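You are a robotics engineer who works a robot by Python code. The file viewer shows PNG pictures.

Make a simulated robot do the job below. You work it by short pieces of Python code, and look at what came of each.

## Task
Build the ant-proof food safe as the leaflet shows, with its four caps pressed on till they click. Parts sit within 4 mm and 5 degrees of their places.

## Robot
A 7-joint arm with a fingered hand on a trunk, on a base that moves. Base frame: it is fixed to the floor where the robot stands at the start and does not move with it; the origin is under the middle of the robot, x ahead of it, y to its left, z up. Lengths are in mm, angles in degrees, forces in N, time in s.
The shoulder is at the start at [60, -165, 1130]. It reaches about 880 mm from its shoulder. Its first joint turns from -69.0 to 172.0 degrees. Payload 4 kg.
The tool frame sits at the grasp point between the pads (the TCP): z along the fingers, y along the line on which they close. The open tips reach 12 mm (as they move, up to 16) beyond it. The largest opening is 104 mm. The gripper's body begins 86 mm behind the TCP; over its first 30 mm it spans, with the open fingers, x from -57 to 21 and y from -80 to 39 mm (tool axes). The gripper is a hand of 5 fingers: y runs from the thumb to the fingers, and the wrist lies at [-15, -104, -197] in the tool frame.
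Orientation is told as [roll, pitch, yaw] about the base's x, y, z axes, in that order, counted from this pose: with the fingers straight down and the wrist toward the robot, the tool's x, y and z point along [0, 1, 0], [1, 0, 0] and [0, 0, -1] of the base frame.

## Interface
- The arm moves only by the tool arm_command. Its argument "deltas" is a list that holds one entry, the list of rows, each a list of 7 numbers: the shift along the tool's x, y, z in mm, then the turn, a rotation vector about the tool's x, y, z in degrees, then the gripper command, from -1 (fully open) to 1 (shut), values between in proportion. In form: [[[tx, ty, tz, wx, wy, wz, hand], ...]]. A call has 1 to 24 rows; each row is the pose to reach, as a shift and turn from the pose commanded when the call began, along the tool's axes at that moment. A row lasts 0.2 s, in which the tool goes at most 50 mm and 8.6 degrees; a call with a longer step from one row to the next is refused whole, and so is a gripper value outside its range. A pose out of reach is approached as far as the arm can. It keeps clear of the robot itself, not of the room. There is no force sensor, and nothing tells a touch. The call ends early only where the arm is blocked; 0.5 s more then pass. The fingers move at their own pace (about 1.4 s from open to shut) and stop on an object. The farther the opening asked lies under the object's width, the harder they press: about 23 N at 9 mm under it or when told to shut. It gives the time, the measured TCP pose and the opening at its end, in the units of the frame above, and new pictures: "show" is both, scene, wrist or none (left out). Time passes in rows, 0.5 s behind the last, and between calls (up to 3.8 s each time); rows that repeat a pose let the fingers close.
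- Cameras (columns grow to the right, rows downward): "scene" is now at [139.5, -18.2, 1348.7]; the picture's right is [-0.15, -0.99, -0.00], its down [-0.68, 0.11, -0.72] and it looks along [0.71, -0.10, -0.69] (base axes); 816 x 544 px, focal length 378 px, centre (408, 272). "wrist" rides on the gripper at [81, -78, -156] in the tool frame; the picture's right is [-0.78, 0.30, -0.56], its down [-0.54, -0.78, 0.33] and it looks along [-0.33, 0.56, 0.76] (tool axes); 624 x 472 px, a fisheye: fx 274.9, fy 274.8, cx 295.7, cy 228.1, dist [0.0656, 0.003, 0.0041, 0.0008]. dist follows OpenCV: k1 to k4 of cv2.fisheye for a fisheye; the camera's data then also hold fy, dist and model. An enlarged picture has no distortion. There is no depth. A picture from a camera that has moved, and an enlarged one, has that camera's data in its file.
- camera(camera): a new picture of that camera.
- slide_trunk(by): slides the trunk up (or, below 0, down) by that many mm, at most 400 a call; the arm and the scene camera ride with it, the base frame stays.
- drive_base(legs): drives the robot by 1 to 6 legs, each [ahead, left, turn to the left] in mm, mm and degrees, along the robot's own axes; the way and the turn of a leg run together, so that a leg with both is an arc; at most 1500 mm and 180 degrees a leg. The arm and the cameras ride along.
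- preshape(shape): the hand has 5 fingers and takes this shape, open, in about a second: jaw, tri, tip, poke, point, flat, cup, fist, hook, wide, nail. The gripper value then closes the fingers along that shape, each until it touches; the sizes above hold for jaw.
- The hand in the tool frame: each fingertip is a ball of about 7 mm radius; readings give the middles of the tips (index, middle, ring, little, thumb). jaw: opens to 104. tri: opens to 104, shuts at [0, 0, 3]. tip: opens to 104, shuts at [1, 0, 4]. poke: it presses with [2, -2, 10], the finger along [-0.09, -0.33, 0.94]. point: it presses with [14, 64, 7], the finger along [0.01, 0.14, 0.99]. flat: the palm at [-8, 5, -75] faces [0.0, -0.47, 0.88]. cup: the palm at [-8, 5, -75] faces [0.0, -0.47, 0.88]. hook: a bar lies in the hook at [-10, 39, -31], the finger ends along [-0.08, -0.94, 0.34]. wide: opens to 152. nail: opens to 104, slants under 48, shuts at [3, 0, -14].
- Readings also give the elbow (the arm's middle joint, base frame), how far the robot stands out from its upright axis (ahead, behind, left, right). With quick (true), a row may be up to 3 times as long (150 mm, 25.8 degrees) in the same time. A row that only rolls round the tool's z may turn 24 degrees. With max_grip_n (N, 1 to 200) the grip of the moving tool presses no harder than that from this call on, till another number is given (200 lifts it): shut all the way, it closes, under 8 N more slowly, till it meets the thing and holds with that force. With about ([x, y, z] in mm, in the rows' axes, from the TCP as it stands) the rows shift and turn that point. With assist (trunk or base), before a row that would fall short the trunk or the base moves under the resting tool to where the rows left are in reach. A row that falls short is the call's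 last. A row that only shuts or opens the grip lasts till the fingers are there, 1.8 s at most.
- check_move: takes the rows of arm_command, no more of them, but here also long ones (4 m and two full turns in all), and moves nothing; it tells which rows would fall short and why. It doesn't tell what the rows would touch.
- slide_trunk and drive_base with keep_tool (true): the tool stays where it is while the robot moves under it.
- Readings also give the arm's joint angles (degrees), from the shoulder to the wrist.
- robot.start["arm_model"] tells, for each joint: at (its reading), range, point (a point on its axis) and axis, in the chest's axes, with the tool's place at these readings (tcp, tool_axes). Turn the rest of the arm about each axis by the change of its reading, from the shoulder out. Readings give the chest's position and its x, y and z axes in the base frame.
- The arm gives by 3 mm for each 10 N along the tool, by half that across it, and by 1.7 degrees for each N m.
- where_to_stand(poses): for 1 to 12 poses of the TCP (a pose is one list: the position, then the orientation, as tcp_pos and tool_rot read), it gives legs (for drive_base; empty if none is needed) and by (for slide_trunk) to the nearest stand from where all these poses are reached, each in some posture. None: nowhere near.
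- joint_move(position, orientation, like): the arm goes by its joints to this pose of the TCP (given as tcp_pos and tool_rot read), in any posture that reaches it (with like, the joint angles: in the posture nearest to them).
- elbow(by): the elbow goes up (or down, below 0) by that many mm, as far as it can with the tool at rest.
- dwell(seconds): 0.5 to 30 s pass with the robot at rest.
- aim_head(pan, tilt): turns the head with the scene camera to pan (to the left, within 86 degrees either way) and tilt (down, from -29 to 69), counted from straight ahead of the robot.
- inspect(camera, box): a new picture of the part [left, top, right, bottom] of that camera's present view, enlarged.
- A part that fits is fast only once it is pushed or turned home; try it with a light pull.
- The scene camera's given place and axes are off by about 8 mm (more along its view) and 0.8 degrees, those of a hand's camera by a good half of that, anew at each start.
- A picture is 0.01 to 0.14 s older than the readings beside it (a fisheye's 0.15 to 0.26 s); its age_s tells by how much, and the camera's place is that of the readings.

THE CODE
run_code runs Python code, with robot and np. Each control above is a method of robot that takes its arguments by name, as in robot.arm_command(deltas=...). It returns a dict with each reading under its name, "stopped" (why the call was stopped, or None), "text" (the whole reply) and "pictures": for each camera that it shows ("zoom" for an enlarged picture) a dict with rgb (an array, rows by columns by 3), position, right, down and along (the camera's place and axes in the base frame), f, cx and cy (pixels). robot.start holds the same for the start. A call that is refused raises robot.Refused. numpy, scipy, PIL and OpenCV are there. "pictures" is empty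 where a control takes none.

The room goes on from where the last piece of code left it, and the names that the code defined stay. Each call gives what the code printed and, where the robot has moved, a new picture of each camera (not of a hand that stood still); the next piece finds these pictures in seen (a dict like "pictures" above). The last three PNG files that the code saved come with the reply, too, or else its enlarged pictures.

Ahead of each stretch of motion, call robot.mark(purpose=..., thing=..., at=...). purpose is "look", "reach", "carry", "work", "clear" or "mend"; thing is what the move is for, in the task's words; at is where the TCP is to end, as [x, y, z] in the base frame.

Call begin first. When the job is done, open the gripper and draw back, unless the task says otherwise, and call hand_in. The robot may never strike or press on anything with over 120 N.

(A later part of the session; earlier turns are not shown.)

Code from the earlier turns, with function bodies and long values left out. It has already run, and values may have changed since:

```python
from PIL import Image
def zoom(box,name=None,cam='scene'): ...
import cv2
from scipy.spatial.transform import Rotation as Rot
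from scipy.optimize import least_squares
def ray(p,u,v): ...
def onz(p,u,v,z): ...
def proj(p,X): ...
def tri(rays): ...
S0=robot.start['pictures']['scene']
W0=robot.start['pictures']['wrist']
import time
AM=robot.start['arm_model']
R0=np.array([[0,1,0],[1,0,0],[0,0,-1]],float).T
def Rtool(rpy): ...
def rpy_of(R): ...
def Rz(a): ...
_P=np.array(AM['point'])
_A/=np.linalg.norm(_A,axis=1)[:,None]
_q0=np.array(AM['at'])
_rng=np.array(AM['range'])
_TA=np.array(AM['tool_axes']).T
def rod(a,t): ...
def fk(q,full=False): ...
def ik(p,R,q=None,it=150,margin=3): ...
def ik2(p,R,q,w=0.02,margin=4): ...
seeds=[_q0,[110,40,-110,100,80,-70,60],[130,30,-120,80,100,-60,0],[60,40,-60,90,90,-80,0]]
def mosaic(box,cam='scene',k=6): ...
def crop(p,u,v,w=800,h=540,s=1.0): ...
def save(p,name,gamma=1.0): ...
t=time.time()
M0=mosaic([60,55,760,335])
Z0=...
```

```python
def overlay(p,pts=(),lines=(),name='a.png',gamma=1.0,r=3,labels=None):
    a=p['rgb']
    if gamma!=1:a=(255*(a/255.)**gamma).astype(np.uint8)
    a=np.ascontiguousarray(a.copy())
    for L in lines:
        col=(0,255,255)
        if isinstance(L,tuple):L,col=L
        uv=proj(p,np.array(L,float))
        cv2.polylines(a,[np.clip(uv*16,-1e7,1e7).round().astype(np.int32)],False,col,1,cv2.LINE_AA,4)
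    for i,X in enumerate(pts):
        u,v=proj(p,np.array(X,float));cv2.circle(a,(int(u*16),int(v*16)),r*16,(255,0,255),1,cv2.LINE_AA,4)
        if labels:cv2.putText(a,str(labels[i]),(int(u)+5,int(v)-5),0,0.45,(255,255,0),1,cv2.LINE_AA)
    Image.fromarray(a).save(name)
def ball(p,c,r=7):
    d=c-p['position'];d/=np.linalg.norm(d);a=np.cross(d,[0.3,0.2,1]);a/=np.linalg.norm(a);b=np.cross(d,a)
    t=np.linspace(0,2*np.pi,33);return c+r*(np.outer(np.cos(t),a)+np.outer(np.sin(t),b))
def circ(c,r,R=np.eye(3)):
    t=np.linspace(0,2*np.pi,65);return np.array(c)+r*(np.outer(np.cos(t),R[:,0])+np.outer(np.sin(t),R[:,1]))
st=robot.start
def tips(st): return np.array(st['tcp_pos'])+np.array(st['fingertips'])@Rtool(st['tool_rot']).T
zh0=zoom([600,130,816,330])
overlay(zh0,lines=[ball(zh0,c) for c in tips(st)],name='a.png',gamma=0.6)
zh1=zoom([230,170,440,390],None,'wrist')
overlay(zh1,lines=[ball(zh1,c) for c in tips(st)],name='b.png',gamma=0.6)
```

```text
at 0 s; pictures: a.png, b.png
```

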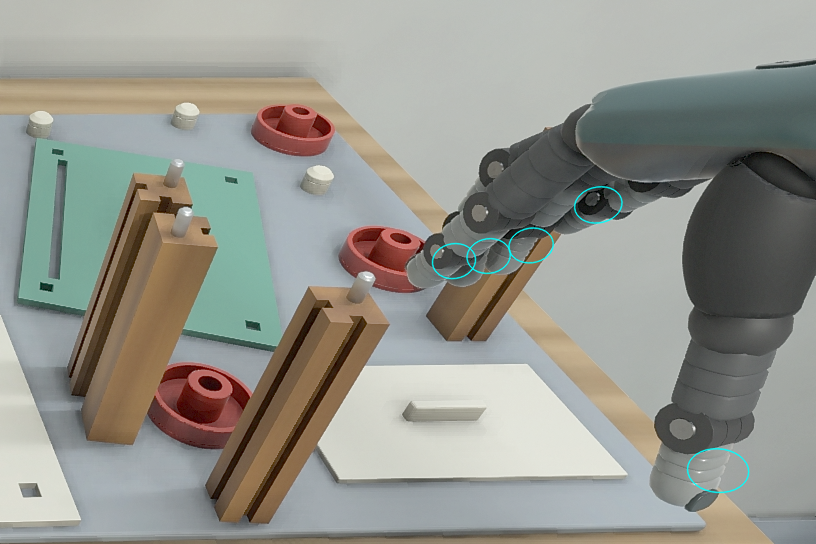

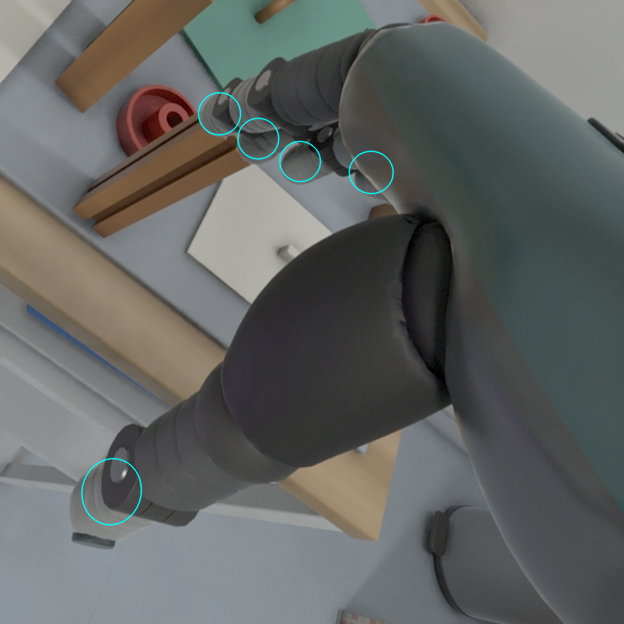

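```python
MC0=crop(M0,M0['rgb'].shape[1]/2,M0['rgb'].shape[0]/2,1500,640,0.3)
def height(p,base,top,z):
    B=onz(p,*base,z);X,e=tri([(B,np.array([0,0,1.])),ray(p,*top)]);return B,X[2]-z,e[0]
print(height(MC0,(1036,481),(1108,352),838))
print(height(MC0,(738,289),(743,173),838))
print(height(MC0,(773,290),(782,163),838))
print(height(MC0,(358,389),(344,338),848))
a=onz(MC0,100,563,835);b=onz(MC0,1420,535,835);print(a,b,np.degrees(np.arctan2(*(a-b)[[0,1]])))
n=np.array([(a-b)[1],-(a-b)[0]]);n/=np.linalg.norm(n);print(n,n@a[:2])
a=onz(MC0,260,192,835);b=onz(MC0,1098,188,835);print(a,b,np.degrees(np.arctan2(*(a-b)[[0,1]])))
a=onz(MC0,258,192,835);b=onz(MC0,72,392,835);print(a,b,np.degrees(np.arctan2(*(a-b)[[1,0]])))
```

```text
(array([ 497.093, -397.833,  838.   ]), np.float64(161.83658684169268), np.float64(0.6909582418589714))
(array([ 849.62 , -177.798,  838.   ]), np.float64(158.28535923371692), np.float64(0.27370462174992005))
(array([ 840.539, -221.872,  838.   ]), np.float64(170.9483468347073), np.float64(1.3687255689091025))
(array([717.187, 263.404, 848.   ]), np.float64(66.40636135501961), np.float64(4.321795809374818))
[537.201 447.163 835.   ] [ 390.243 -706.862  835.   ] 7.257252355732913
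[ 0.992 -0.126] 476.4102358354074
[1229.431  518.629  835.   ] [1036.439 -795.168  835.   ] 8.356739504225505
[1229.925  521.775  835.   ] [775.075 580.768 835.   ] -7.389861852923672
at 0 s; pictures: none, as the robot has not moved
```

```python
LOG=[st]
def upd(r):
    global st
    st=r;LOG.append({k:v for k,v in r.items() if k!='pictures'});return r
def brief(r=None):
    r=r or st
    print('t',r['time'],'tcp',r['tcp_pos'],r['tool_rot'],'gap',r['finger_gap'],'q',r['joint angles'],'base',r['robot x, y, heading'],'chest',r['chest position'],'stopped',r['stopped'])
VIEWS={'s0':dict(cam='scene',p=M0,st=robot.start),'w0':dict(cam='wrist',p=Z0[0],st=robot.start)}
robot.mark(purpose='reach',thing='first red cup',at=[500,-490,1102])
upd(robot.drive_base(legs=[[186,-62,-7.5]]));print(st['text'])
```

```text
time: 2.1
tcp_pos: [497.1, -489.3, 1100.1]
tool_rot: [0.3, 0.0, -7.3]
finger_gap: 103.5
shape: jaw
fingertips: [[6.5, 57.5, 3.4], [-11.0, 59.6, 4.4], [-27.6, 59.3, 0.8], [-42.3, 56.4, -19.0], [-0.3, -58.6, 1.9]]
joint angles: [41.1, 125.4, -26.2, 124.7, 111.9, -55.3, 18.0]
elbow: [71.7, -508.4, 1287.1]
trunk travel left (down, up): [-625.0, 285.0]
robot x, y, heading: [182.7, -72.7, -7.2]
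stands out: [443.0, 240.0, 240.0, 527.0]
chest position: [181.5, -78.0, 1130.9]
chest axes: [[0.9918, -0.1275, -0.0007], [0.1275, 0.9918, 0.0038], [0.0002, -0.0039, 1.0]]
head pan, tilt: [-8.5, 43.7]
at 2 s; pictures: scene, wrist
```

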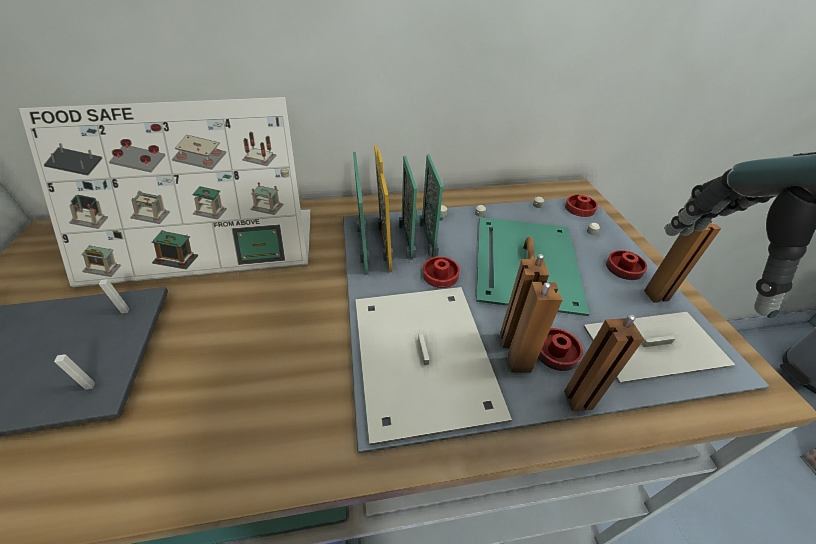

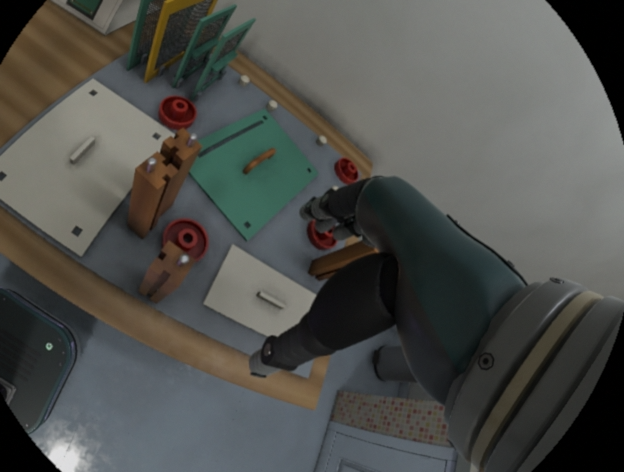

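```python
S1=seen['scene'];W1=seen['wrist']
def camR(p): 
    R=np.array([p['right'],p['down'],p['along']],float).T
    U,_,Vt=np.linalg.svd(R);return U@Vt
for s_,S,W in((robot.start,S0,W0),(st,S1,W1)):
    R=Rtool(s_['tool_rot']);C=np.array(s_['chest axes']).T
    print('wrist in tool',R.T@(W['position']-s_['tcp_pos']),Rot.from_matrix(R.T@camR(W)).as_rotvec(degrees=True))
    print('scene in chest',C.T@(S['position']-s_['chest position']),Rot.from_matrix(C.T@camR(S)).as_rotvec(degrees=True))
    print('wrist in scene',camR(S).T@(W['position']-S['position']),Rot.from_matrix(camR(S).T@camR(W)).as_rotvec(degrees=True))
    print('tcp in chest',C.T@(np.array(s_['tcp_pos'])-s_['chest position']),fk(s_['joint angles'])[0])
M1=mosaic([10,95,780,450])
def wz(X,half=52,W=None):
    W=W or seen['wrist'];u,v=proj(W,np.array(X,float));u=np.clip(u,half,624-half);v=np.clip(v,half,472-half)
    return zoom([u-half,v-half,u+half,v+half],None,'wrist')
Z1=[zoom(b,None,'wrist') for b in ([0,130,104,234],[45,60,149,164],[125,90,229,194],[40,180,144,284],[120,190,224,294],[210,90,314,194],[190,170,294,274],[280,110,384,214],[190,250,294,354],[120,0,224,104],[200,10,304,114],[290,200,394,304],[40,0,144,80])]
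VIEWS['s1']=dict(cam='scene',p=M1,st=st);VIEWS['w1']=dict(cam='wrist',p=Z1[0],st=st)
print([(z['f'],z['cx'],z['cy'],z['along']) for z in Z1[:3]])
```

```text
wrist in tool [  80.     -78.771 -155.063] [-38.532  38.677 143.617]
scene in chest [139.312 -13.411 219.207] [-93.261 108.314 -46.339]
wrist in scene [247.231 -64.497 198.54 ] [-12.899  10.854 -42.495]
tcp in chest [ 367.211 -366.399  -26.134] [ 365.592 -363.669  -25.812]
wrist in tool [  83.372  -76.509 -157.166] [-38.812  38.381 143.551]
scene in chest [138.474 -12.504 217.948] [-93.261 108.312 -46.339]
wrist in scene [246.86  -65.6   198.822] [-12.937  10.833 -42.474]
tcp in chest [ 365.474 -367.805  -29.133] [ 366.059 -363.849  -26.212]
[(741.7, 1219.4, 502.5, array([ 0.508, -0.4  , -0.762])), (816.8, 1103.3, 786.8, array([ 0.508, -0.4  , -0.762])), (1241.5, 931.1, 767.2, array([ 0.508, -0.4  , -0.762]))]
at 2 s; pictures: 093_zoom.png, 094_zoom.png, 095_zoom.png
```

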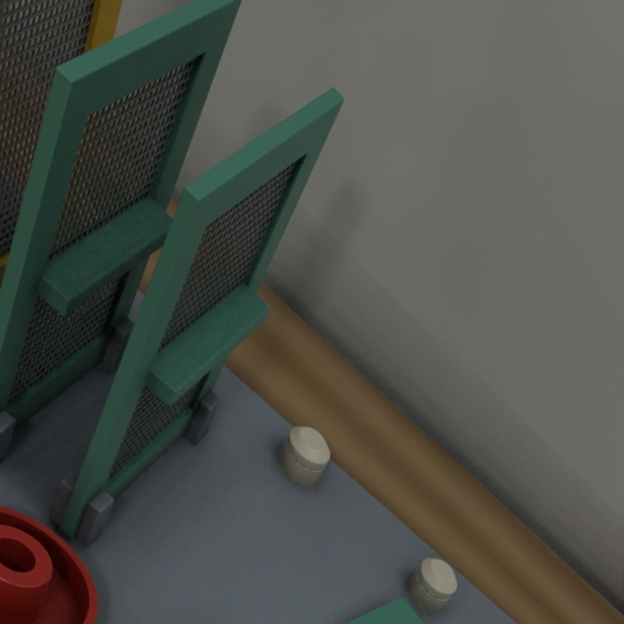

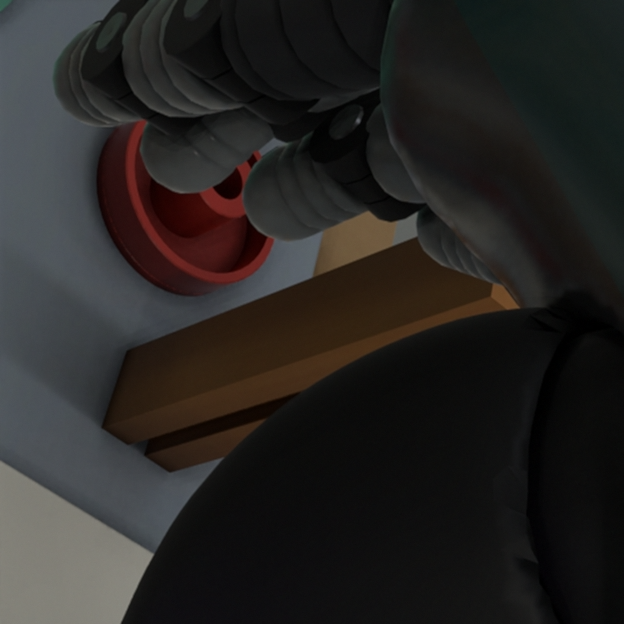

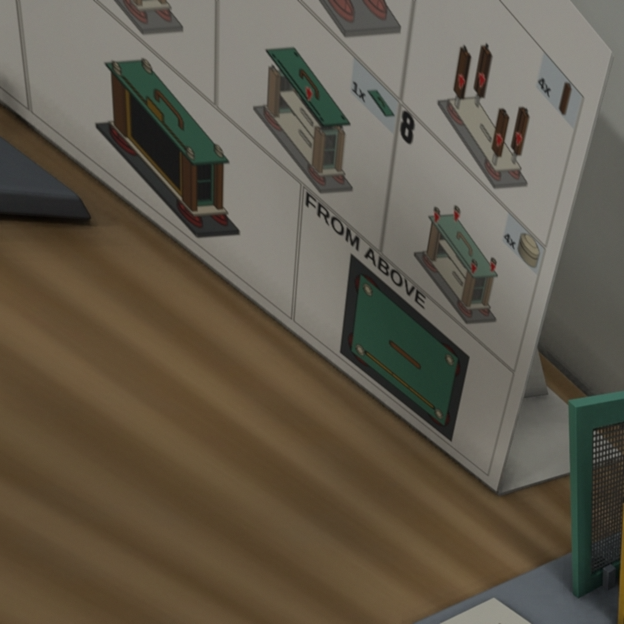

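```python
def look(p,X,w=1000,h=700,s=1.0):
    u,v=proj(p,np.array(X,float));return crop(p,u,v,w,h,s)
A0=look(M0,[700,-430,860],1500,1000,0.65);A1=look(M1,[700,-430,860],1500,1000,0.55)
save(A0,'a.png');save(A1,'b.png')
```

```text
at 2 s; pictures: a.png, b.png
```

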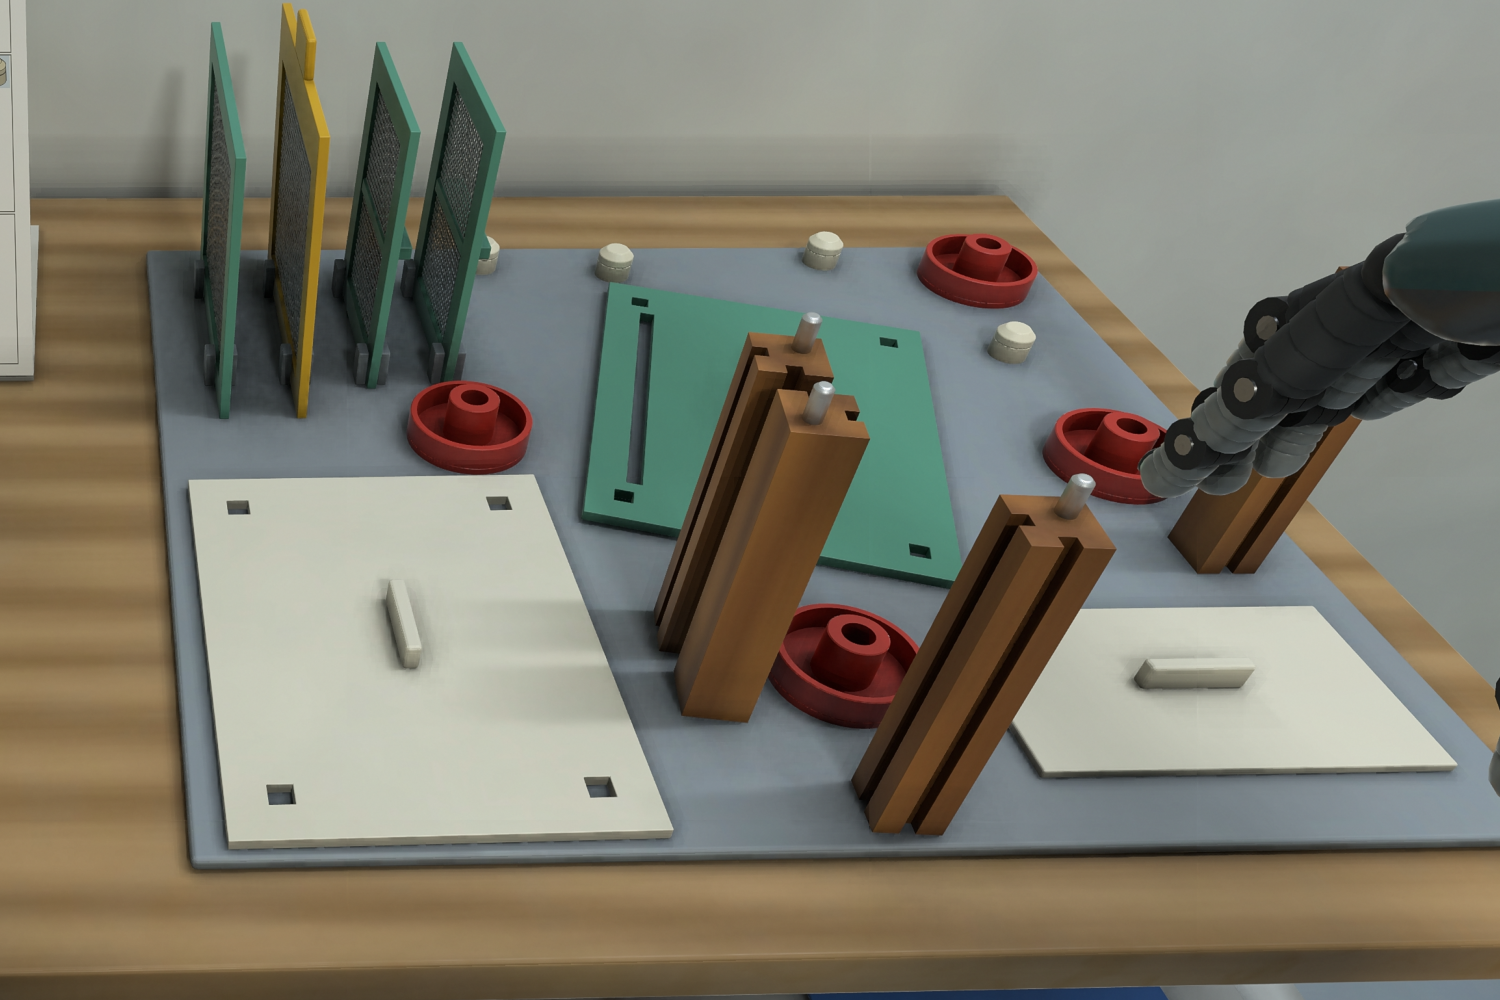

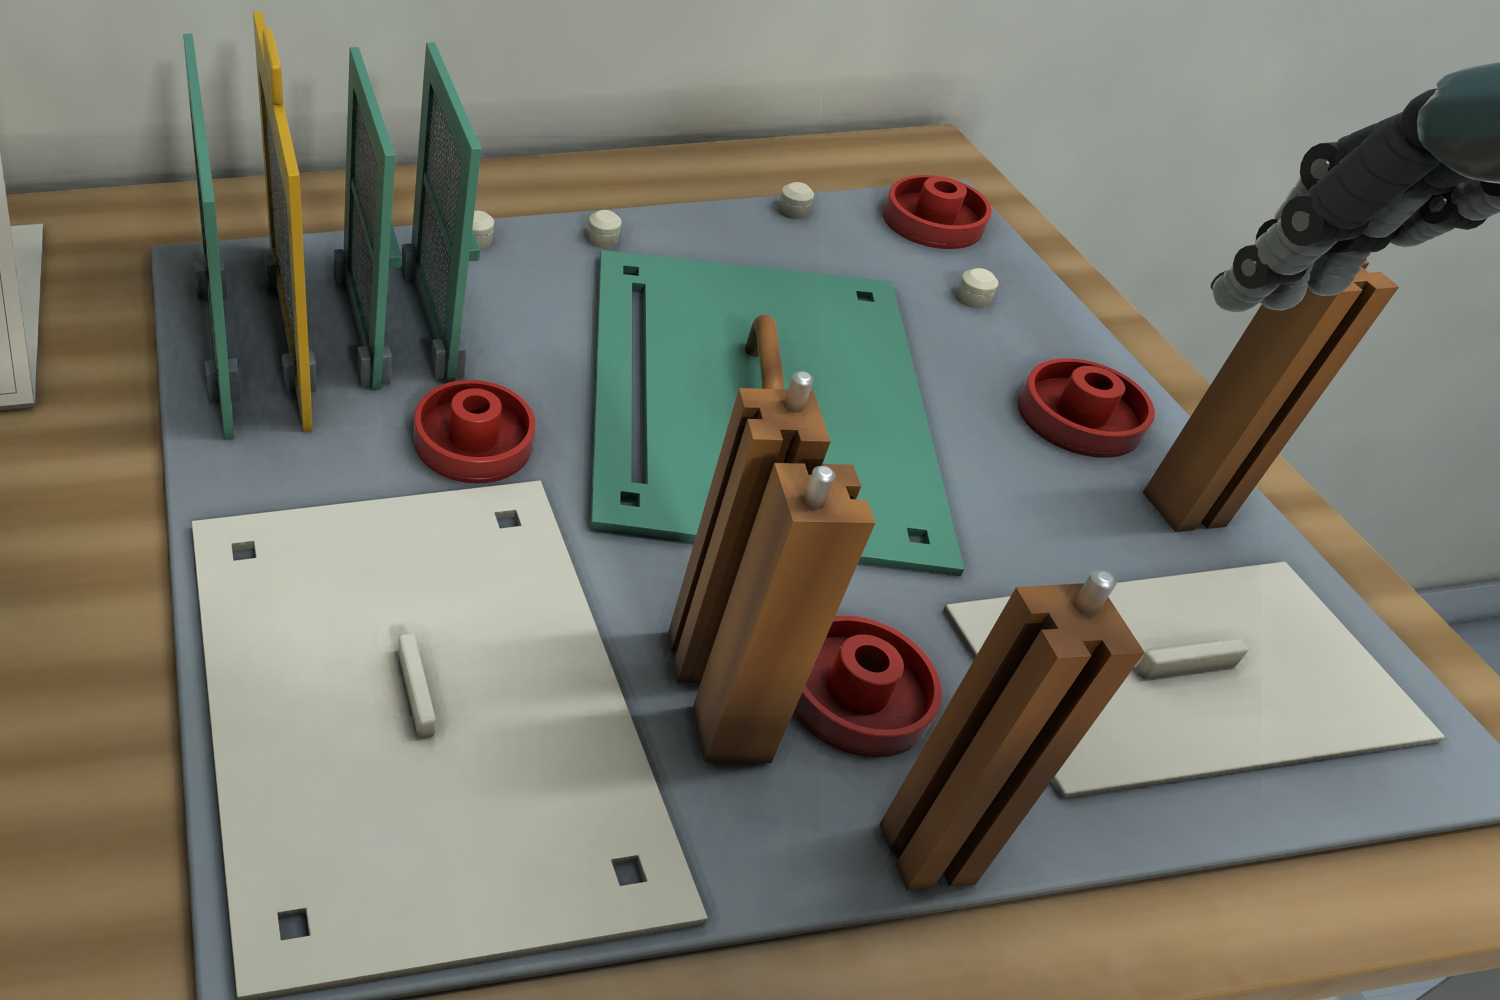

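```python
OBS=[]   # (view, name, dir in camera frame, sigma in rad)
def cdir(p,u,v):
    x=(u-p['cx'])/p['f'];y=(v-p['cy'])/p.get('fy',p['f'])
    if p.get('dist') is not None:
        rd=np.hypot(x,y);k=p['dist'];th=rd
        for _ in range(30): th=rd/(1+k[0]*th**2+k[1]*th**4+k[2]*th**6+k[3]*th**8)
        s=np.sin(th)/max(rd,1e-9);return np.array([x*s,y*s,np.cos(th)])
    d=np.array([x,y,1.]);return d/np.linalg.norm(d)
def add(view,p,d,px=1.2):
    global OBS
    for n,(u,v) in d.items():
        OBS=[o for o in OBS if not(o[0]==view and o[1]==n)]
        c=cdir(p,u,v);OBS.append((view,n,c,px/p['f']*c[2]**1.5))
add('s0',A0,dict(fl1=(189,480),fl2=(535,475),fl3=(673,830),fl4=(228,842),fh1=(238,507),fh2=(499,503),fh3=(600,787),fh4=(281,795),
 rf1=(610,283),rf2=(919,332),rf4=(584,512),rh1=(640,302),rh2=(888,342),rh3=(920,551),rh4=(624,496),sh2=(1313,606),sh3=(1456,766),sh4=(1043,772),
 p1a=(790,432),p1b=(869,438),p1d=(778,390),p2d=(749,333),p3a=(1031,546),p3b=(1116,548),p3d=(1001,495),p1a0=(683,715),p1b0=(748,721),p3a0=(874,832),p3b0=(942,835),p4a0=(1198,572),p4b0=(1254,572),p4d0=(1168,538),
 c1=(474,398),c2=(858,635),c3=(1132,426),c4=(988,243),n1=(241,159),n1f=(216,23),n2=(415,133),n2f=(381,43),n3=(500,132),n3f=(458,43),dn=(324,137),dnf=(287,4),n10=(225,418),dn0=(302,417)))
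add('s1',A1,dict(fl1=(192,521),fl2=(541,481),fl3=(707,917),fl4=(237,996),fh1=(244,550),fh2=(508,519),fh3=(629,870),fh4=(293,924),
 rf1=(602,251),rf2=(891,282),rf4=(592,521),rh1=(631,270),rh2=(865,296),rh3=(918,536),rh4=(630,499),sh2=(1286,562),sh3=(1444,738),sh4=(1064,793),
 p1a=(790,521),p1b=(874,523),p1d=(775,464),p2d=(739,389),p3a=(1058,658),p3b=(1143,653),p3d=(1017,589),p1a0=(707,760),p1b0=(772,762),p3a0=(908,889),p3b0=(976,884),p4a0=(1176,530),p4b0=(1228,526),p4d0=(1143,493),
 c1=(476,404),c2=(871,657),c3=(1099,381),c4=(945,187),n1=(209,202),n1f=(188,34),n2=(389,155),n2f=(355,48),n3=(475,150),n3f=(431,43),dn=(294,175),dnf=(258,13),n10=(228,438),dn0=(307,431)))
def wmos(Zs,f=800):
    x0=min(-z['cx']*f/z['f'] for z in Zs);y0=min(-z['cy']*f/z['f'] for z in Zs)
    x1=max((z['rgb'].shape[1]-z['cx'])*f/z['f'] for z in Zs);y1=max((z['rgb'].shape[0]-z['cy'])*f/z['f'] for z in Zs)
    Wd,H=int(x1-x0),int(y1-y0);out=np.zeros((H,Wd,3),np.uint8)
    for z in sorted(Zs,key=lambda z:z['f']):
        s=f/z['f'];M=np.array([[s,0,-z['cx']*s-x0],[0,s,-z['cy']*s-y0]])
        w=cv2.warpAffine(z['rgb'],M,(Wd,H),flags=cv2.INTER_CUBIC,borderMode=cv2.BORDER_REPLICATE)
        m=cv2.warpAffine(np.ones(z['rgb'].shape[:2],np.uint8),M,(Wd,H),flags=cv2.INTER_NEAREST)>0
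        out[m]=w[m]
    p=dict(Zs[0]);p.update(rgb=out,cx=-x0,cy=-y0,f=f);return p
WM0=wmos(Z0,1000);WM1=wmos(Z1,1000)
B0=look(WM0,[690,-330,860],1200,1000,1.0);B1=look(WM1,[680,-370,860],1600,1100,0.85)
save(B0,'a.png',0.7);save(B1,'b.png',0.7)
```

```text
at 2 s; pictures: a.png, b.png
```

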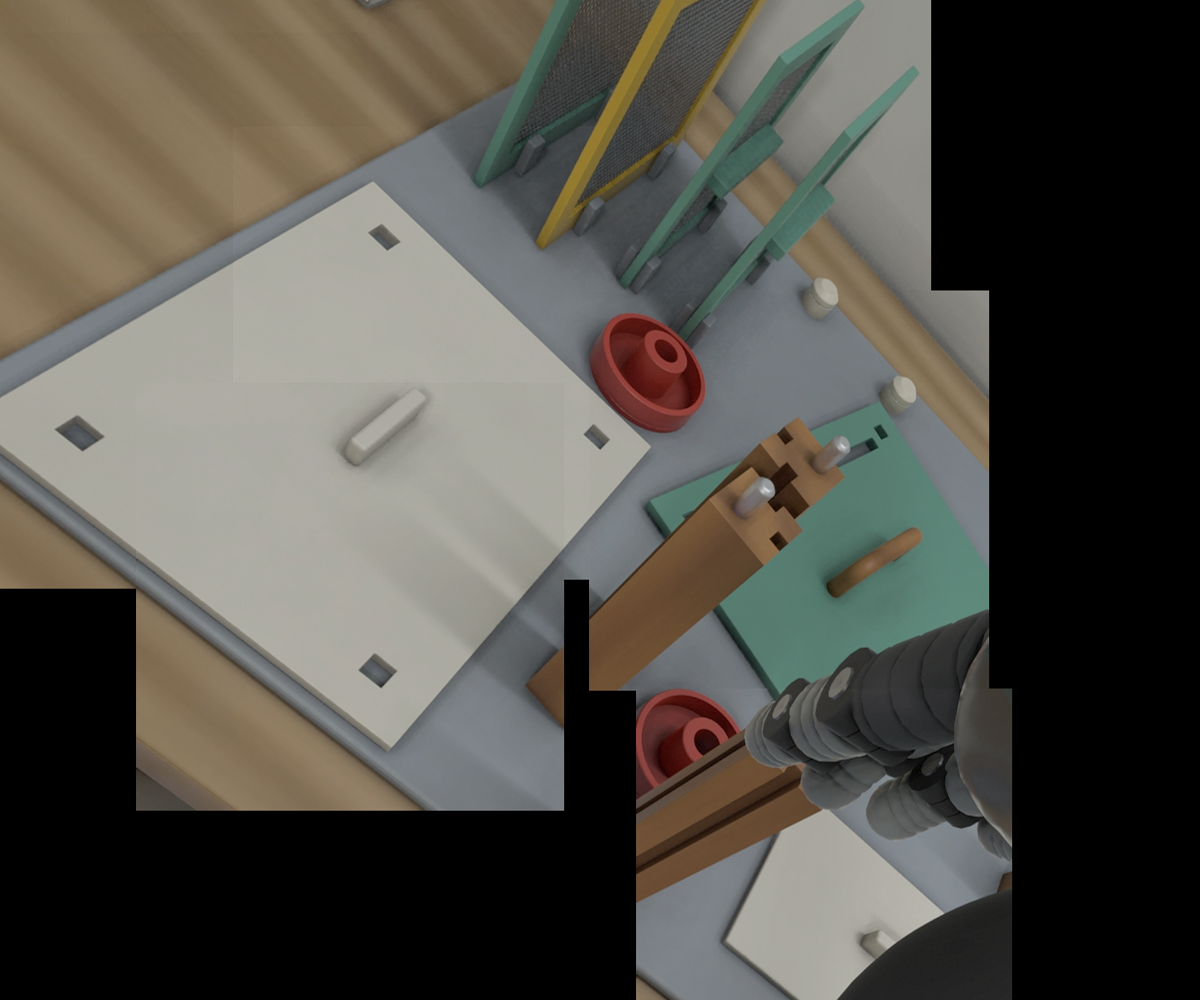

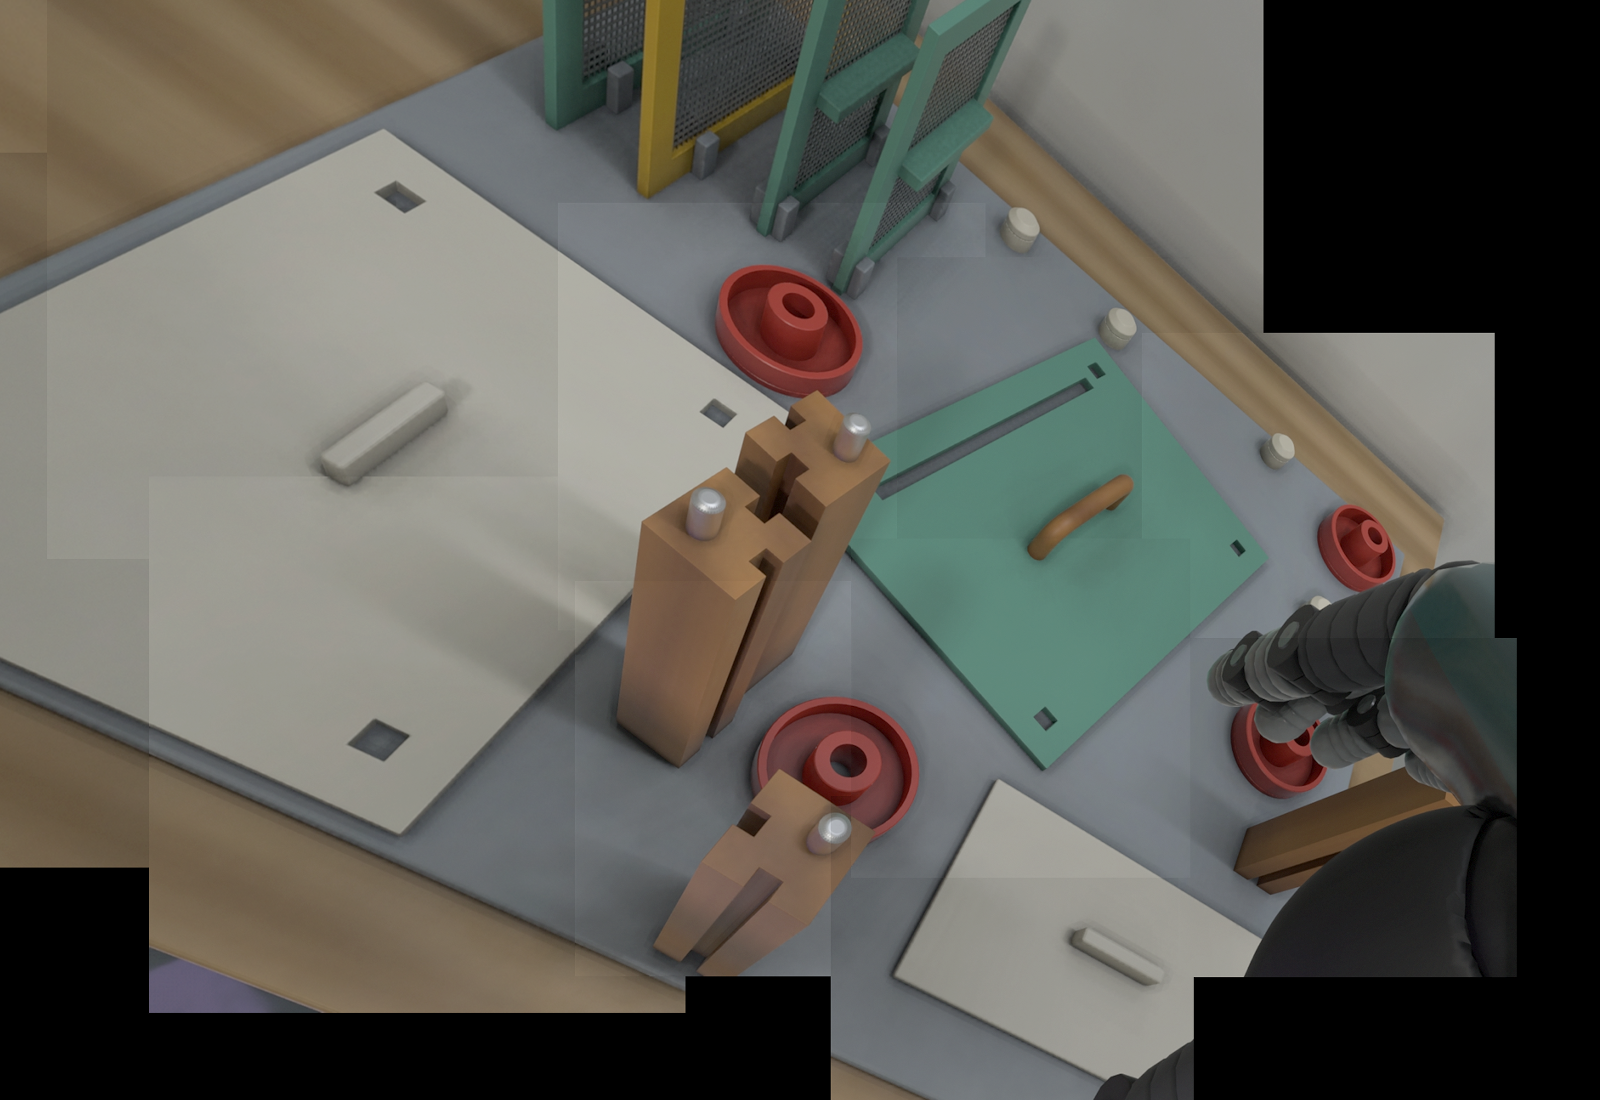

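```python
add('w0',B0,dict(fl1=(374,182),fl2=(651,447),fl3=(388,749),fh1=(384,237),fh2=(597,437),fh3=(378,670),fh4=(79,433),rf1=(880,402),rh1=(881,432),rf4=(648,502),c1=(666,350),p1a=(709,501),p1b=(762,566),p1d=(752,467),p2d=(799,418),p2c=(844,475),p1a0=(527,685),sh4=(726,941),n10=(478,184),dn0=(540,247),n3=(848,133),n3f=(915,69),n2=(783,58),n2f=(859,3)))
add('w1',B1,dict(fl1=(384,129),fl3=(401,833),fh1=(400,196),fh2=(718,413),fh3=(379,739),rf1=(1094,338),rf2=(1267,555),rf3=(1045,766),rh1=(1096,371),rh2=(1238,548),rh3=(1045,718),c1=(798,305),c2=(848,761),c4=(1374,536),
 p1a=(642,521),p1b=(736,600),p1d=(726,467),p1c=(812,537),p2d=(817,391),p2c=(890,462),p2a=(745,433),p2b=(820,506),p1a0=(617,722),p1b0=(679,767),p3d=(780,768),p3a=(701,862),p3a0=(655,945),sh1=(998,779),sh4=(896,973),p4a0=(1236,869),p4d0=(1244,830),n10=(552,126),dn0=(644,195),n3=(936,30)))
add('s1',A1,dict(rf3=(963,569),sh1=(945,604),p2b=(829,442),p2a=(752,441),p1c=(853,465)))
add('s0',A0,dict(p2a=(757,372),p1c=(854,396)))
SAMEZ=[['fl1','fl2','fl3','fl4','fh1','fh2','fh3','fh4'],['rf1','rf2','rf3','rf4','rh1','rh2','rh3','rh4'],['sh1','sh2','sh3','sh4'],['c1','c2','c3','c4'],
 ['p1a','p1b','p1c','p1d','p2a','p2b','p2c','p2d','p3a','p3b','p3d'],['p1a0','p1b0','p3a0','p3b0','p4a0','p4b0','p4d0','n10','dn0'],['n1','n1f','n2','n2f','n3','n3f'],['dn','dnf']]
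VERT=[('p1a','p1a0'),('p1b','p1b0'),('p3a','p3a0'),('p3b','p3b0'),('n1','n10'),('dn','dn0')]
CAL={'scene':np.zeros(6),'wrist':np.zeros(6)};PTS={};VD={}
def truepose(p,cam,d=None,vd=None):
    d=CAL[cam] if d is None else d;R=camR(p);o=np.array(p['position'],float)+R@d[:3];R=R@Rot.from_rotvec(d[3:],degrees=True).as_matrix()
    if vd is not None:o=o+vd[:3];R=Rot.from_rotvec(vd[3:],degrees=True).as_matrix()@R
    return o,R
def cal(p,cam=None,view=None):
    if p.get('cal'):return p
    if cam is None:cam='scene' if p['position'][2]>1300 and abs(p['right'][2])<0.02 else 'wrist'
    o,R=truepose(p,cam,vd=VD.get(view));q=dict(p);q.update(position=o,right=R[:,0],down=R[:,1],along=R[:,2],cal=True);return q
HOBS=[]  # (view, world point given, dir, sigma mm)
def BA(vs=(0.25,0.015),verbose=True):
    from scipy.sparse import lil_matrix
    names=sorted({o[1] for o in OBS});names=[n for n in names if sum(o[1]==n for o in OBS)>=2]
    vn=sorted({o[0] for o in OBS}|{o[0] for o in HOBS});ob=[o for o in OBS if o[1] in names]
    X0=[]
    for n in names:
        rs=[]
        for o in ob:
            if o[1]==n:
                oo,R=truepose(VIEWS[o[0]]['p'],VIEWS[o[0]]['cam']);rs.append((oo,R@o[2]))
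        X0.append(tri(rs)[0])
    x0=np.r_[CAL['scene'],CAL['wrist'],np.zeros(6*len(vn)),np.ravel(X0)]
    vi=np.array([vn.index(o[0]) for o in ob]);ni=np.array([names.index(o[1]) for o in ob]);D=np.array([o[2] for o in ob]);sg=np.array([o[3] for o in ob])
    E1=np.cross([0,1.,0],D);E1/=np.linalg.norm(E1,axis=1)[:,None];E2=np.cross(D,E1)
    def f(x,det=False):
        c={'scene':x[:6],'wrist':x[6:12]};vd=x[12:12+6*len(vn)].reshape(-1,6);X=x[12+6*len(vn):].reshape(-1,3)
        ps=[truepose(VIEWS[v]['p'],VIEWS[v]['cam'],c[VIEWS[v]['cam']],vd[i]) for i,v in enumerate(vn)]
        O=np.array([p[0] for p in ps])[vi];R=np.array([p[1] for p in ps])[vi]
        C=np.einsum('nij,ni->nj',R,X[ni]-O);C/=np.linalg.norm(C,axis=1)[:,None]
        r=np.c_[(C*E1).sum(1),(C*E2).sum(1)]/sg[:,None]
        if det:return r
        out=[r.ravel(),x[:3]/6,x[3:6]/0.6,x[6:9]/3.5,x[9:12]/0.35,(vd[:,:3]/vs[0]).ravel(),(vd[:,3:]/vs[1]).ravel()]
        for g in SAMEZ:
            z=np.array([X[names.index(n),2] for n in g if n in names])
            if len(z)>1:out.append((z-z.mean())/0.2)
        for a,b in VERT:
            if a in names and b in names:out.append((X[names.index(a)]-X[names.index(b)])[:2]/0.3)
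        for v,P,d,s in HOBS:
            o,R=ps[vn.index(v)];out.append(np.cross(R.T@(P-o),d)/s)
        return np.concatenate(out)
    s=least_squares(f,x0,loss='soft_l1',f_scale=1.5,x_scale='jac');x=s.x
    CAL['scene']=x[:6];CAL['wrist']=x[6:12]
    for i,v in enumerate(vn):VD[v]=x[12+6*i:18+6*i]
    cov=np.linalg.inv(s.jac.T@s.jac);sd=np.sqrt(np.diag(cov))
    for i,n in enumerate(names):PTS[n]=x[12+6*len(vn)+3*i:][:3]
    r=f(x,True)
    if verbose:
        print('scene',x[:6],'+-',sd[:6]);print('wrist',x[6:12],'+-',sd[6:12]);print('rms',np.sqrt((r**2).mean()),'point sd',sd[-3:])
        print('bad',[(o[0],o[1],np.round(e,1).tolist()) for o,e in zip(ob,r) if np.abs(e).max()>2.5])
        print('view d',{v:np.round(VD[v],2).tolist() for v in vn})
BA()
for g in SAMEZ:print(g[0],np.mean([PTS[n][2] for n in g if n in PTS]))
d=lambda a,b:np.linalg.norm(PTS[a]-PTS[b])
print(d('fh1','fh2'),d('fh2','fh3'),d('fh3','fh4'),d('fh4','fh1'),d('fl1','fl2'),d('fl2','fl3'),d('rh1','rh2'),d('rh2','rh3'),d('p1a','p1b'),d('p1a','p1d'))
overlay(cal(zh0,'scene'),lines=[ball(zh0,c) for c in tips(robot.start)],name='a.png',gamma=0.6)
overlay(cal(zh1,'wrist'),lines=[ball(zh1,c) for c in tips(robot.start)],name='b.png',gamma=0.6)
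```

```text
scene [ 0.22  -0.022 -4.953  0.416  0.623 -0.428] +- [3.382 3.196 3.68  0.069 0.128 0.119]
wrist [ 0.944 -0.703  2.665  0.098  0.042 -0.565] +- [2.982 2.952 3.498 0.102 0.092 0.136]
rms 0.628846050226143 point sd [3.159 3.064 3.755]
bad [('s0', 'dn', [3.2, 0.1]), ('s1', 'dn', [2.8, -0.1]), ('w0', 'fl3', [2.9, -2.0]), ('w1', 'p1c', [-0.0, 2.6])]
view d {'s0': [-0.29, 0.07, 0.06, -0.0, 0.0, -0.0], 's1': [0.26, -0.1, -0.06, 0.0, -0.0, 0.0], 'w0': [0.4, -0.03, 0.17, 0.0, -0.01, -0.0], 'w1': [-0.36, 0.06, -0.18, -0.0, 0.01, 0.0]}
fl1 862.3450455126213
rf1 862.769306879746
sh1 859.2458949652242
c1 884.116113678643
p1a 1016.962925965212
p1a0 856.7308319601914
n1 1015.7429021382342
dn 1026.8295247072474
141.2364984837453 201.0905897056299 140.96570882117103 201.72950839757303 191.123066882323 250.701593595912 150.6160406917782 211.1203353177815 29.928067981979996 29.702296309216752
at 2 s; pictures: a.png, b.png
```

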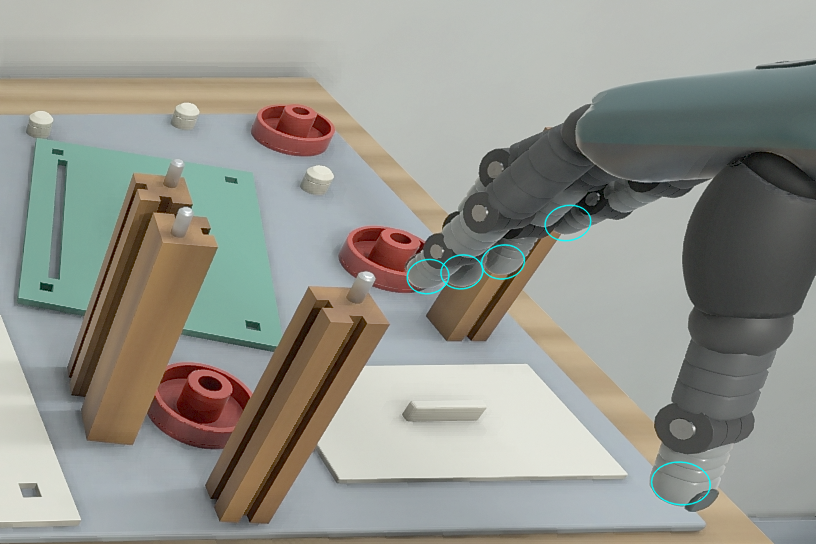

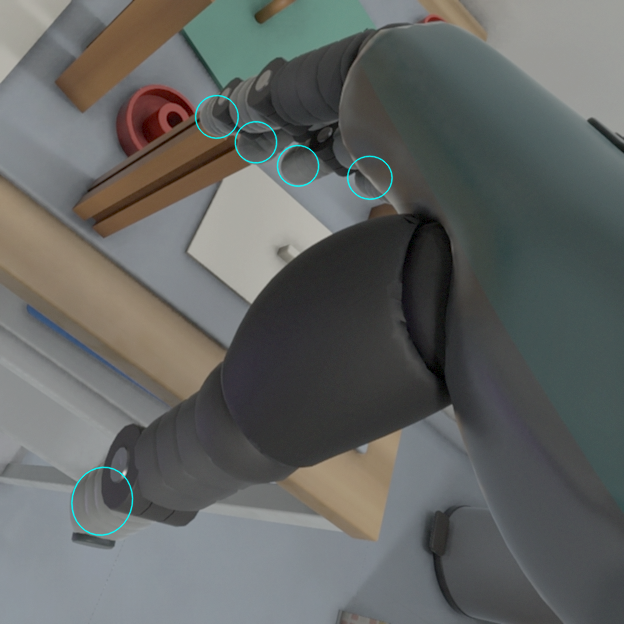

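```python
MOUNT=[]
def addmount(s_,W):
    R=Rtool(s_['tool_rot']);MOUNT.append((R.T@(W['position']-s_['tcp_pos']),Rot.from_matrix(R.T@camR(W))))
addmount(robot.start,W0);addmount(st,W1)
def mount():
    t=(np.sum([m[0] for m in MOUNT],0)+12*np.array([81,-78,-156.]))/(len(MOUNT)+12)
    return t,Rot.concatenate([m[1] for m in MOUNT]).mean().as_matrix()
def tcp_from(W):
    t,Rm=mount();R=camR(W)@Rm.T;return np.array(W['position'])-R@t,R
p,R=tcp_from(W1);print(p,rpy_of(R));print(tcp_from(W0)[0],rpy_of(tcp_from(W0)[1]))
TP=p+np.array(st['fingertips'])@R.T
H1=zoom([650,170,786,261]);H2=zoom([680,240,816,331]);H3=zoom([230,310,310,390],None,'wrist');H4=Z1[11]
def sheet(ims,name,cols=2):
    h=max(i.shape[0] for i in ims);w=max(i.shape[1] for i in ims);rows=-(-len(ims)//cols)
    o=np.zeros((h*rows,w*cols,3),np.uint8)
    for k,i in enumerate(ims):o[k//cols*h:k//cols*h+i.shape[0],k%cols*w:k%cols*w+i.shape[1]]=i
    Image.fromarray(o).save(name)
ims=[]
for H,c in((H1,'scene'),(H2,'scene'),(H4,'wrist'),(H3,'wrist')):
    overlay(cal(H,c),lines=[ball(H,x) for x in TP],name='t.png',gamma=0.55);ims.append(np.array(Image.open('t.png')))
    print(proj(cal(H,c),TP))
import os;os.remove('t.png');sheet(ims,'a.png')
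```

```text
[ 498.535 -487.582 1101.341] [ 0.17   0.076 -7.32 ]
[ 366.71  -371.017 1100.967] [0.13  0.024 0.02 ]
[[139.554 368.671]
 [213.575 358.587]
 [303.883 336.958]
 [446.314 251.757]
 [693.462 822.937]]
[[ -38.246  -49.829]
 [  35.775  -59.913]
 [ 126.083  -81.542]
 [ 268.514 -166.743]
 [ 515.662  404.437]]
[[  89.94    87.488]
 [ 181.355  146.811]
 [ 279.86   202.005]
 [ 447.97   230.671]
 [-179.286  989.725]]
[[ 560.798 -625.249]
 [ 663.465 -558.625]
 [ 774.095 -496.637]
 [ 962.897 -464.443]
 [ 258.433  388.041]]
at 2 s; pictures: a.png
```

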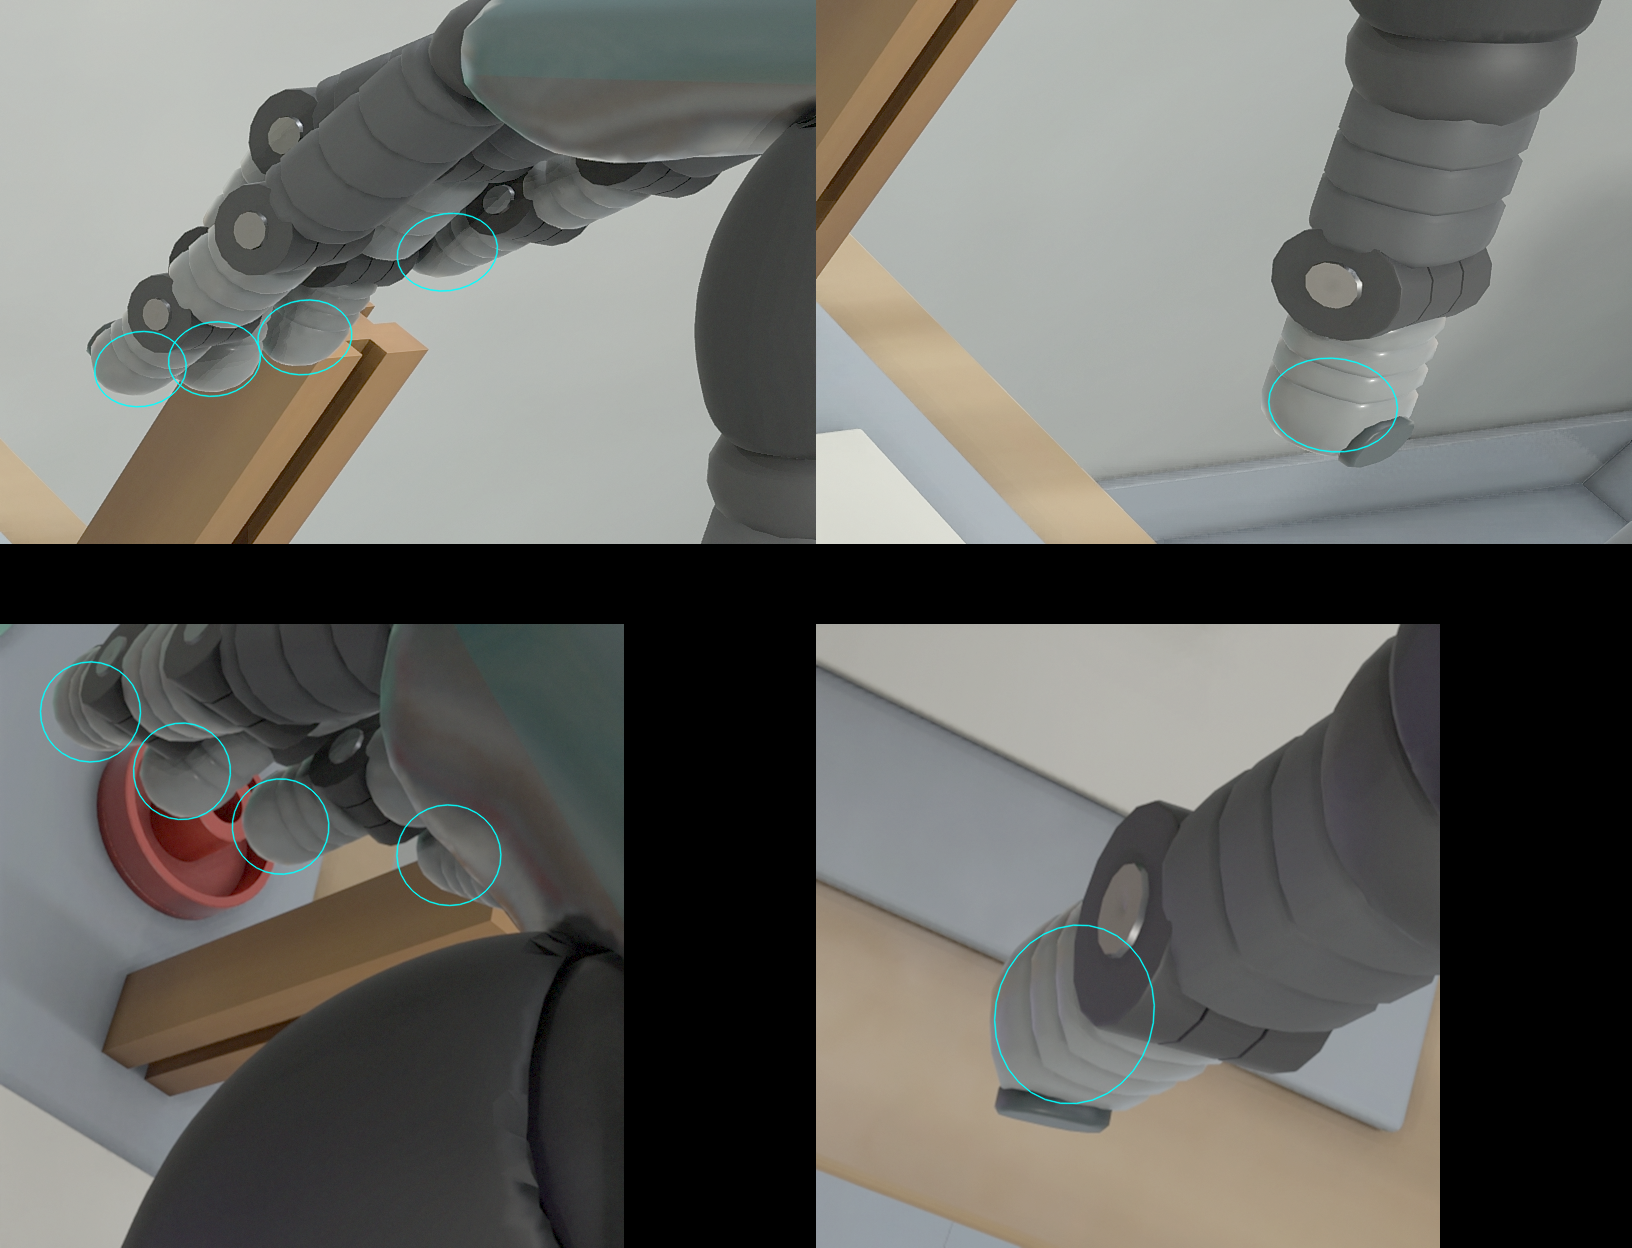

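```python
for v,H,i,uv in(('s1',H1,0,(132,362)),('s1',H1,1,(219,359)),('s1',H1,2,(303,332)),('s1',H2,4,(521,403)),('w1',H4,0,(95,85)),('w1',H4,1,(184,150)),('w1',H4,2,(287,199)),('w1',H3,4,(266,388))):
    HOBS.append((v,TP[i],cdir(H,*uv),1.0))
OBS=[o for o in OBS if o[1]!='dn' and not(o[0]=='w0' and o[1]=='fl3')]
BA()
for g in SAMEZ:print(g[0],np.mean([PTS[n][2] for n in g if n in PTS]))
for n in PTS:print(n,PTS[n],end='; ')
C0=cal(M0,'scene','s0');C1=cal(M1,'scene','s1')
a=look(C0,[790,350,890],1500,700,1.0);b=look(C1,[790,260,890],1000,900,1.0);save(a,'a.png');save(b,'b.png')
c=look(C1,PTS['c1']-[0,0,10],800,600,2.5);save(c,'c.png',0.7)
```

```text
scene [ 0.018  0.715 -4.003  0.431  0.68  -0.463] +- [1.188 0.929 1.602 0.069 0.098 0.091]
wrist [ 0.264 -0.584  2.991  0.066  0.103 -0.588] +- [0.606 0.651 1.362 0.081 0.082 0.104]
rms 0.5375374925405897 point sd [0.853 1.059 1.369]
bad [('w1', 'p1c', [-0.0, 2.7])]
view d {'s0': [-0.23, 0.06, 0.03, -0.0, 0.0, -0.0], 's1': [0.21, -0.09, -0.03, -0.0, -0.0, 0.0], 'w0': [0.34, -0.03, 0.18, 0.0, -0.01, -0.0], 'w1': [-0.3, 0.06, -0.19, -0.0, 0.01, 0.0]}
fl1 861.9149856547126
rf1 862.5975755605516
sh1 859.0668046345791
c1 883.8255666659143
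p1a 1016.488788936106
p1a0 856.57083260648
n1 1015.2309696834208
dn 1027.0285577905593
c1 [ 792.989 -315.332  883.838]; c2 [ 580.213 -431.972  883.813]; c3 [ 716.596 -668.238  883.825]; c4 [ 918.598 -706.299  883.825]; dn [ 826.883 -224.669 1026.827]; dn0 [ 825.62  -226.626  856.54 ]; dnf [1002.284 -244.347 1027.23 ]; fh1 [ 740.975 -170.742  861.945]; fh2 [ 724.96  -310.898  861.92 ]; fh3 [ 525.281 -288.621  861.918]; fh4 [ 540.623 -148.628  861.919]; fl1 [ 768.428 -148.998  861.927]; fl2 [ 746.645 -338.653  861.917]; fl3 [ 497.976 -310.785  861.87 ]; fl4 [ 518.778 -120.955  861.905]; n1 [ 831.051 -181.625 1015.216]; n10 [ 831.079 -181.581  856.588]; n1f [1010.448 -203.6   1015.23 ]; n2 [ 849.694 -278.638 1015.253]; n2f [ 967.412 -293.204 1015.258]; n3 [ 844.93  -323.935 1015.177]; n3f [ 962.492 -338.267 1015.253]; p1a [ 566.356 -346.483 1016.448]; p1a0 [ 566.229 -346.683  856.594]; p1b [ 557.696 -375.102 1016.404]; p1b0 [ 557.78  -375.065  856.603]; p1c [ 586.717 -383.941 1016.517]; p1d [ 594.739 -355.192 1016.545]; p2a [ 608.91  -353.625 1016.389]; p2b [ 599.136 -381.181 1016.539]; p2c [ 628.182 -391.452 1016.475]; p2d [ 637.422 -363.352 1016.483]; p3a [ 488.28  -399.501 1016.509]; p3a0 [ 488.378 -399.584  856.559]; p3b [ 482.467 -428.403 1016.561]; p3b0 [ 482.415 -428.351  856.543]; p3d [ 517.631 -405.597 1016.506]; p4a0 [ 625.937 -657.076  856.544]; p4b0 [ 621.074 -685.758  856.581]; p4d0 [ 653.049 -658.842  856.585]; rf1 [ 938.115 -459.319  862.613]; rf2 [ 855.481 -629.344  862.598]; rf3 [ 629.385 -523.945  862.595]; rf4 [ 710.444 -352.866  862.6  ]; rh1 [ 912.177 -468.971  862.608]; rh2 [ 846.595 -604.399  862.579]; rh3 [ 655.379 -515.073  862.585]; rh4 [ 720.708 -379.654  862.602]; sh1 [ 613.511 -503.737  859.073]; sh2 [ 590.436 -693.309  859.079]; sh3 [ 483.918 -679.079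  859.076]; sh4 [ 507.496 -490.918  859.039];
at 2 s; pictures: a.png, b.png, c.png
```

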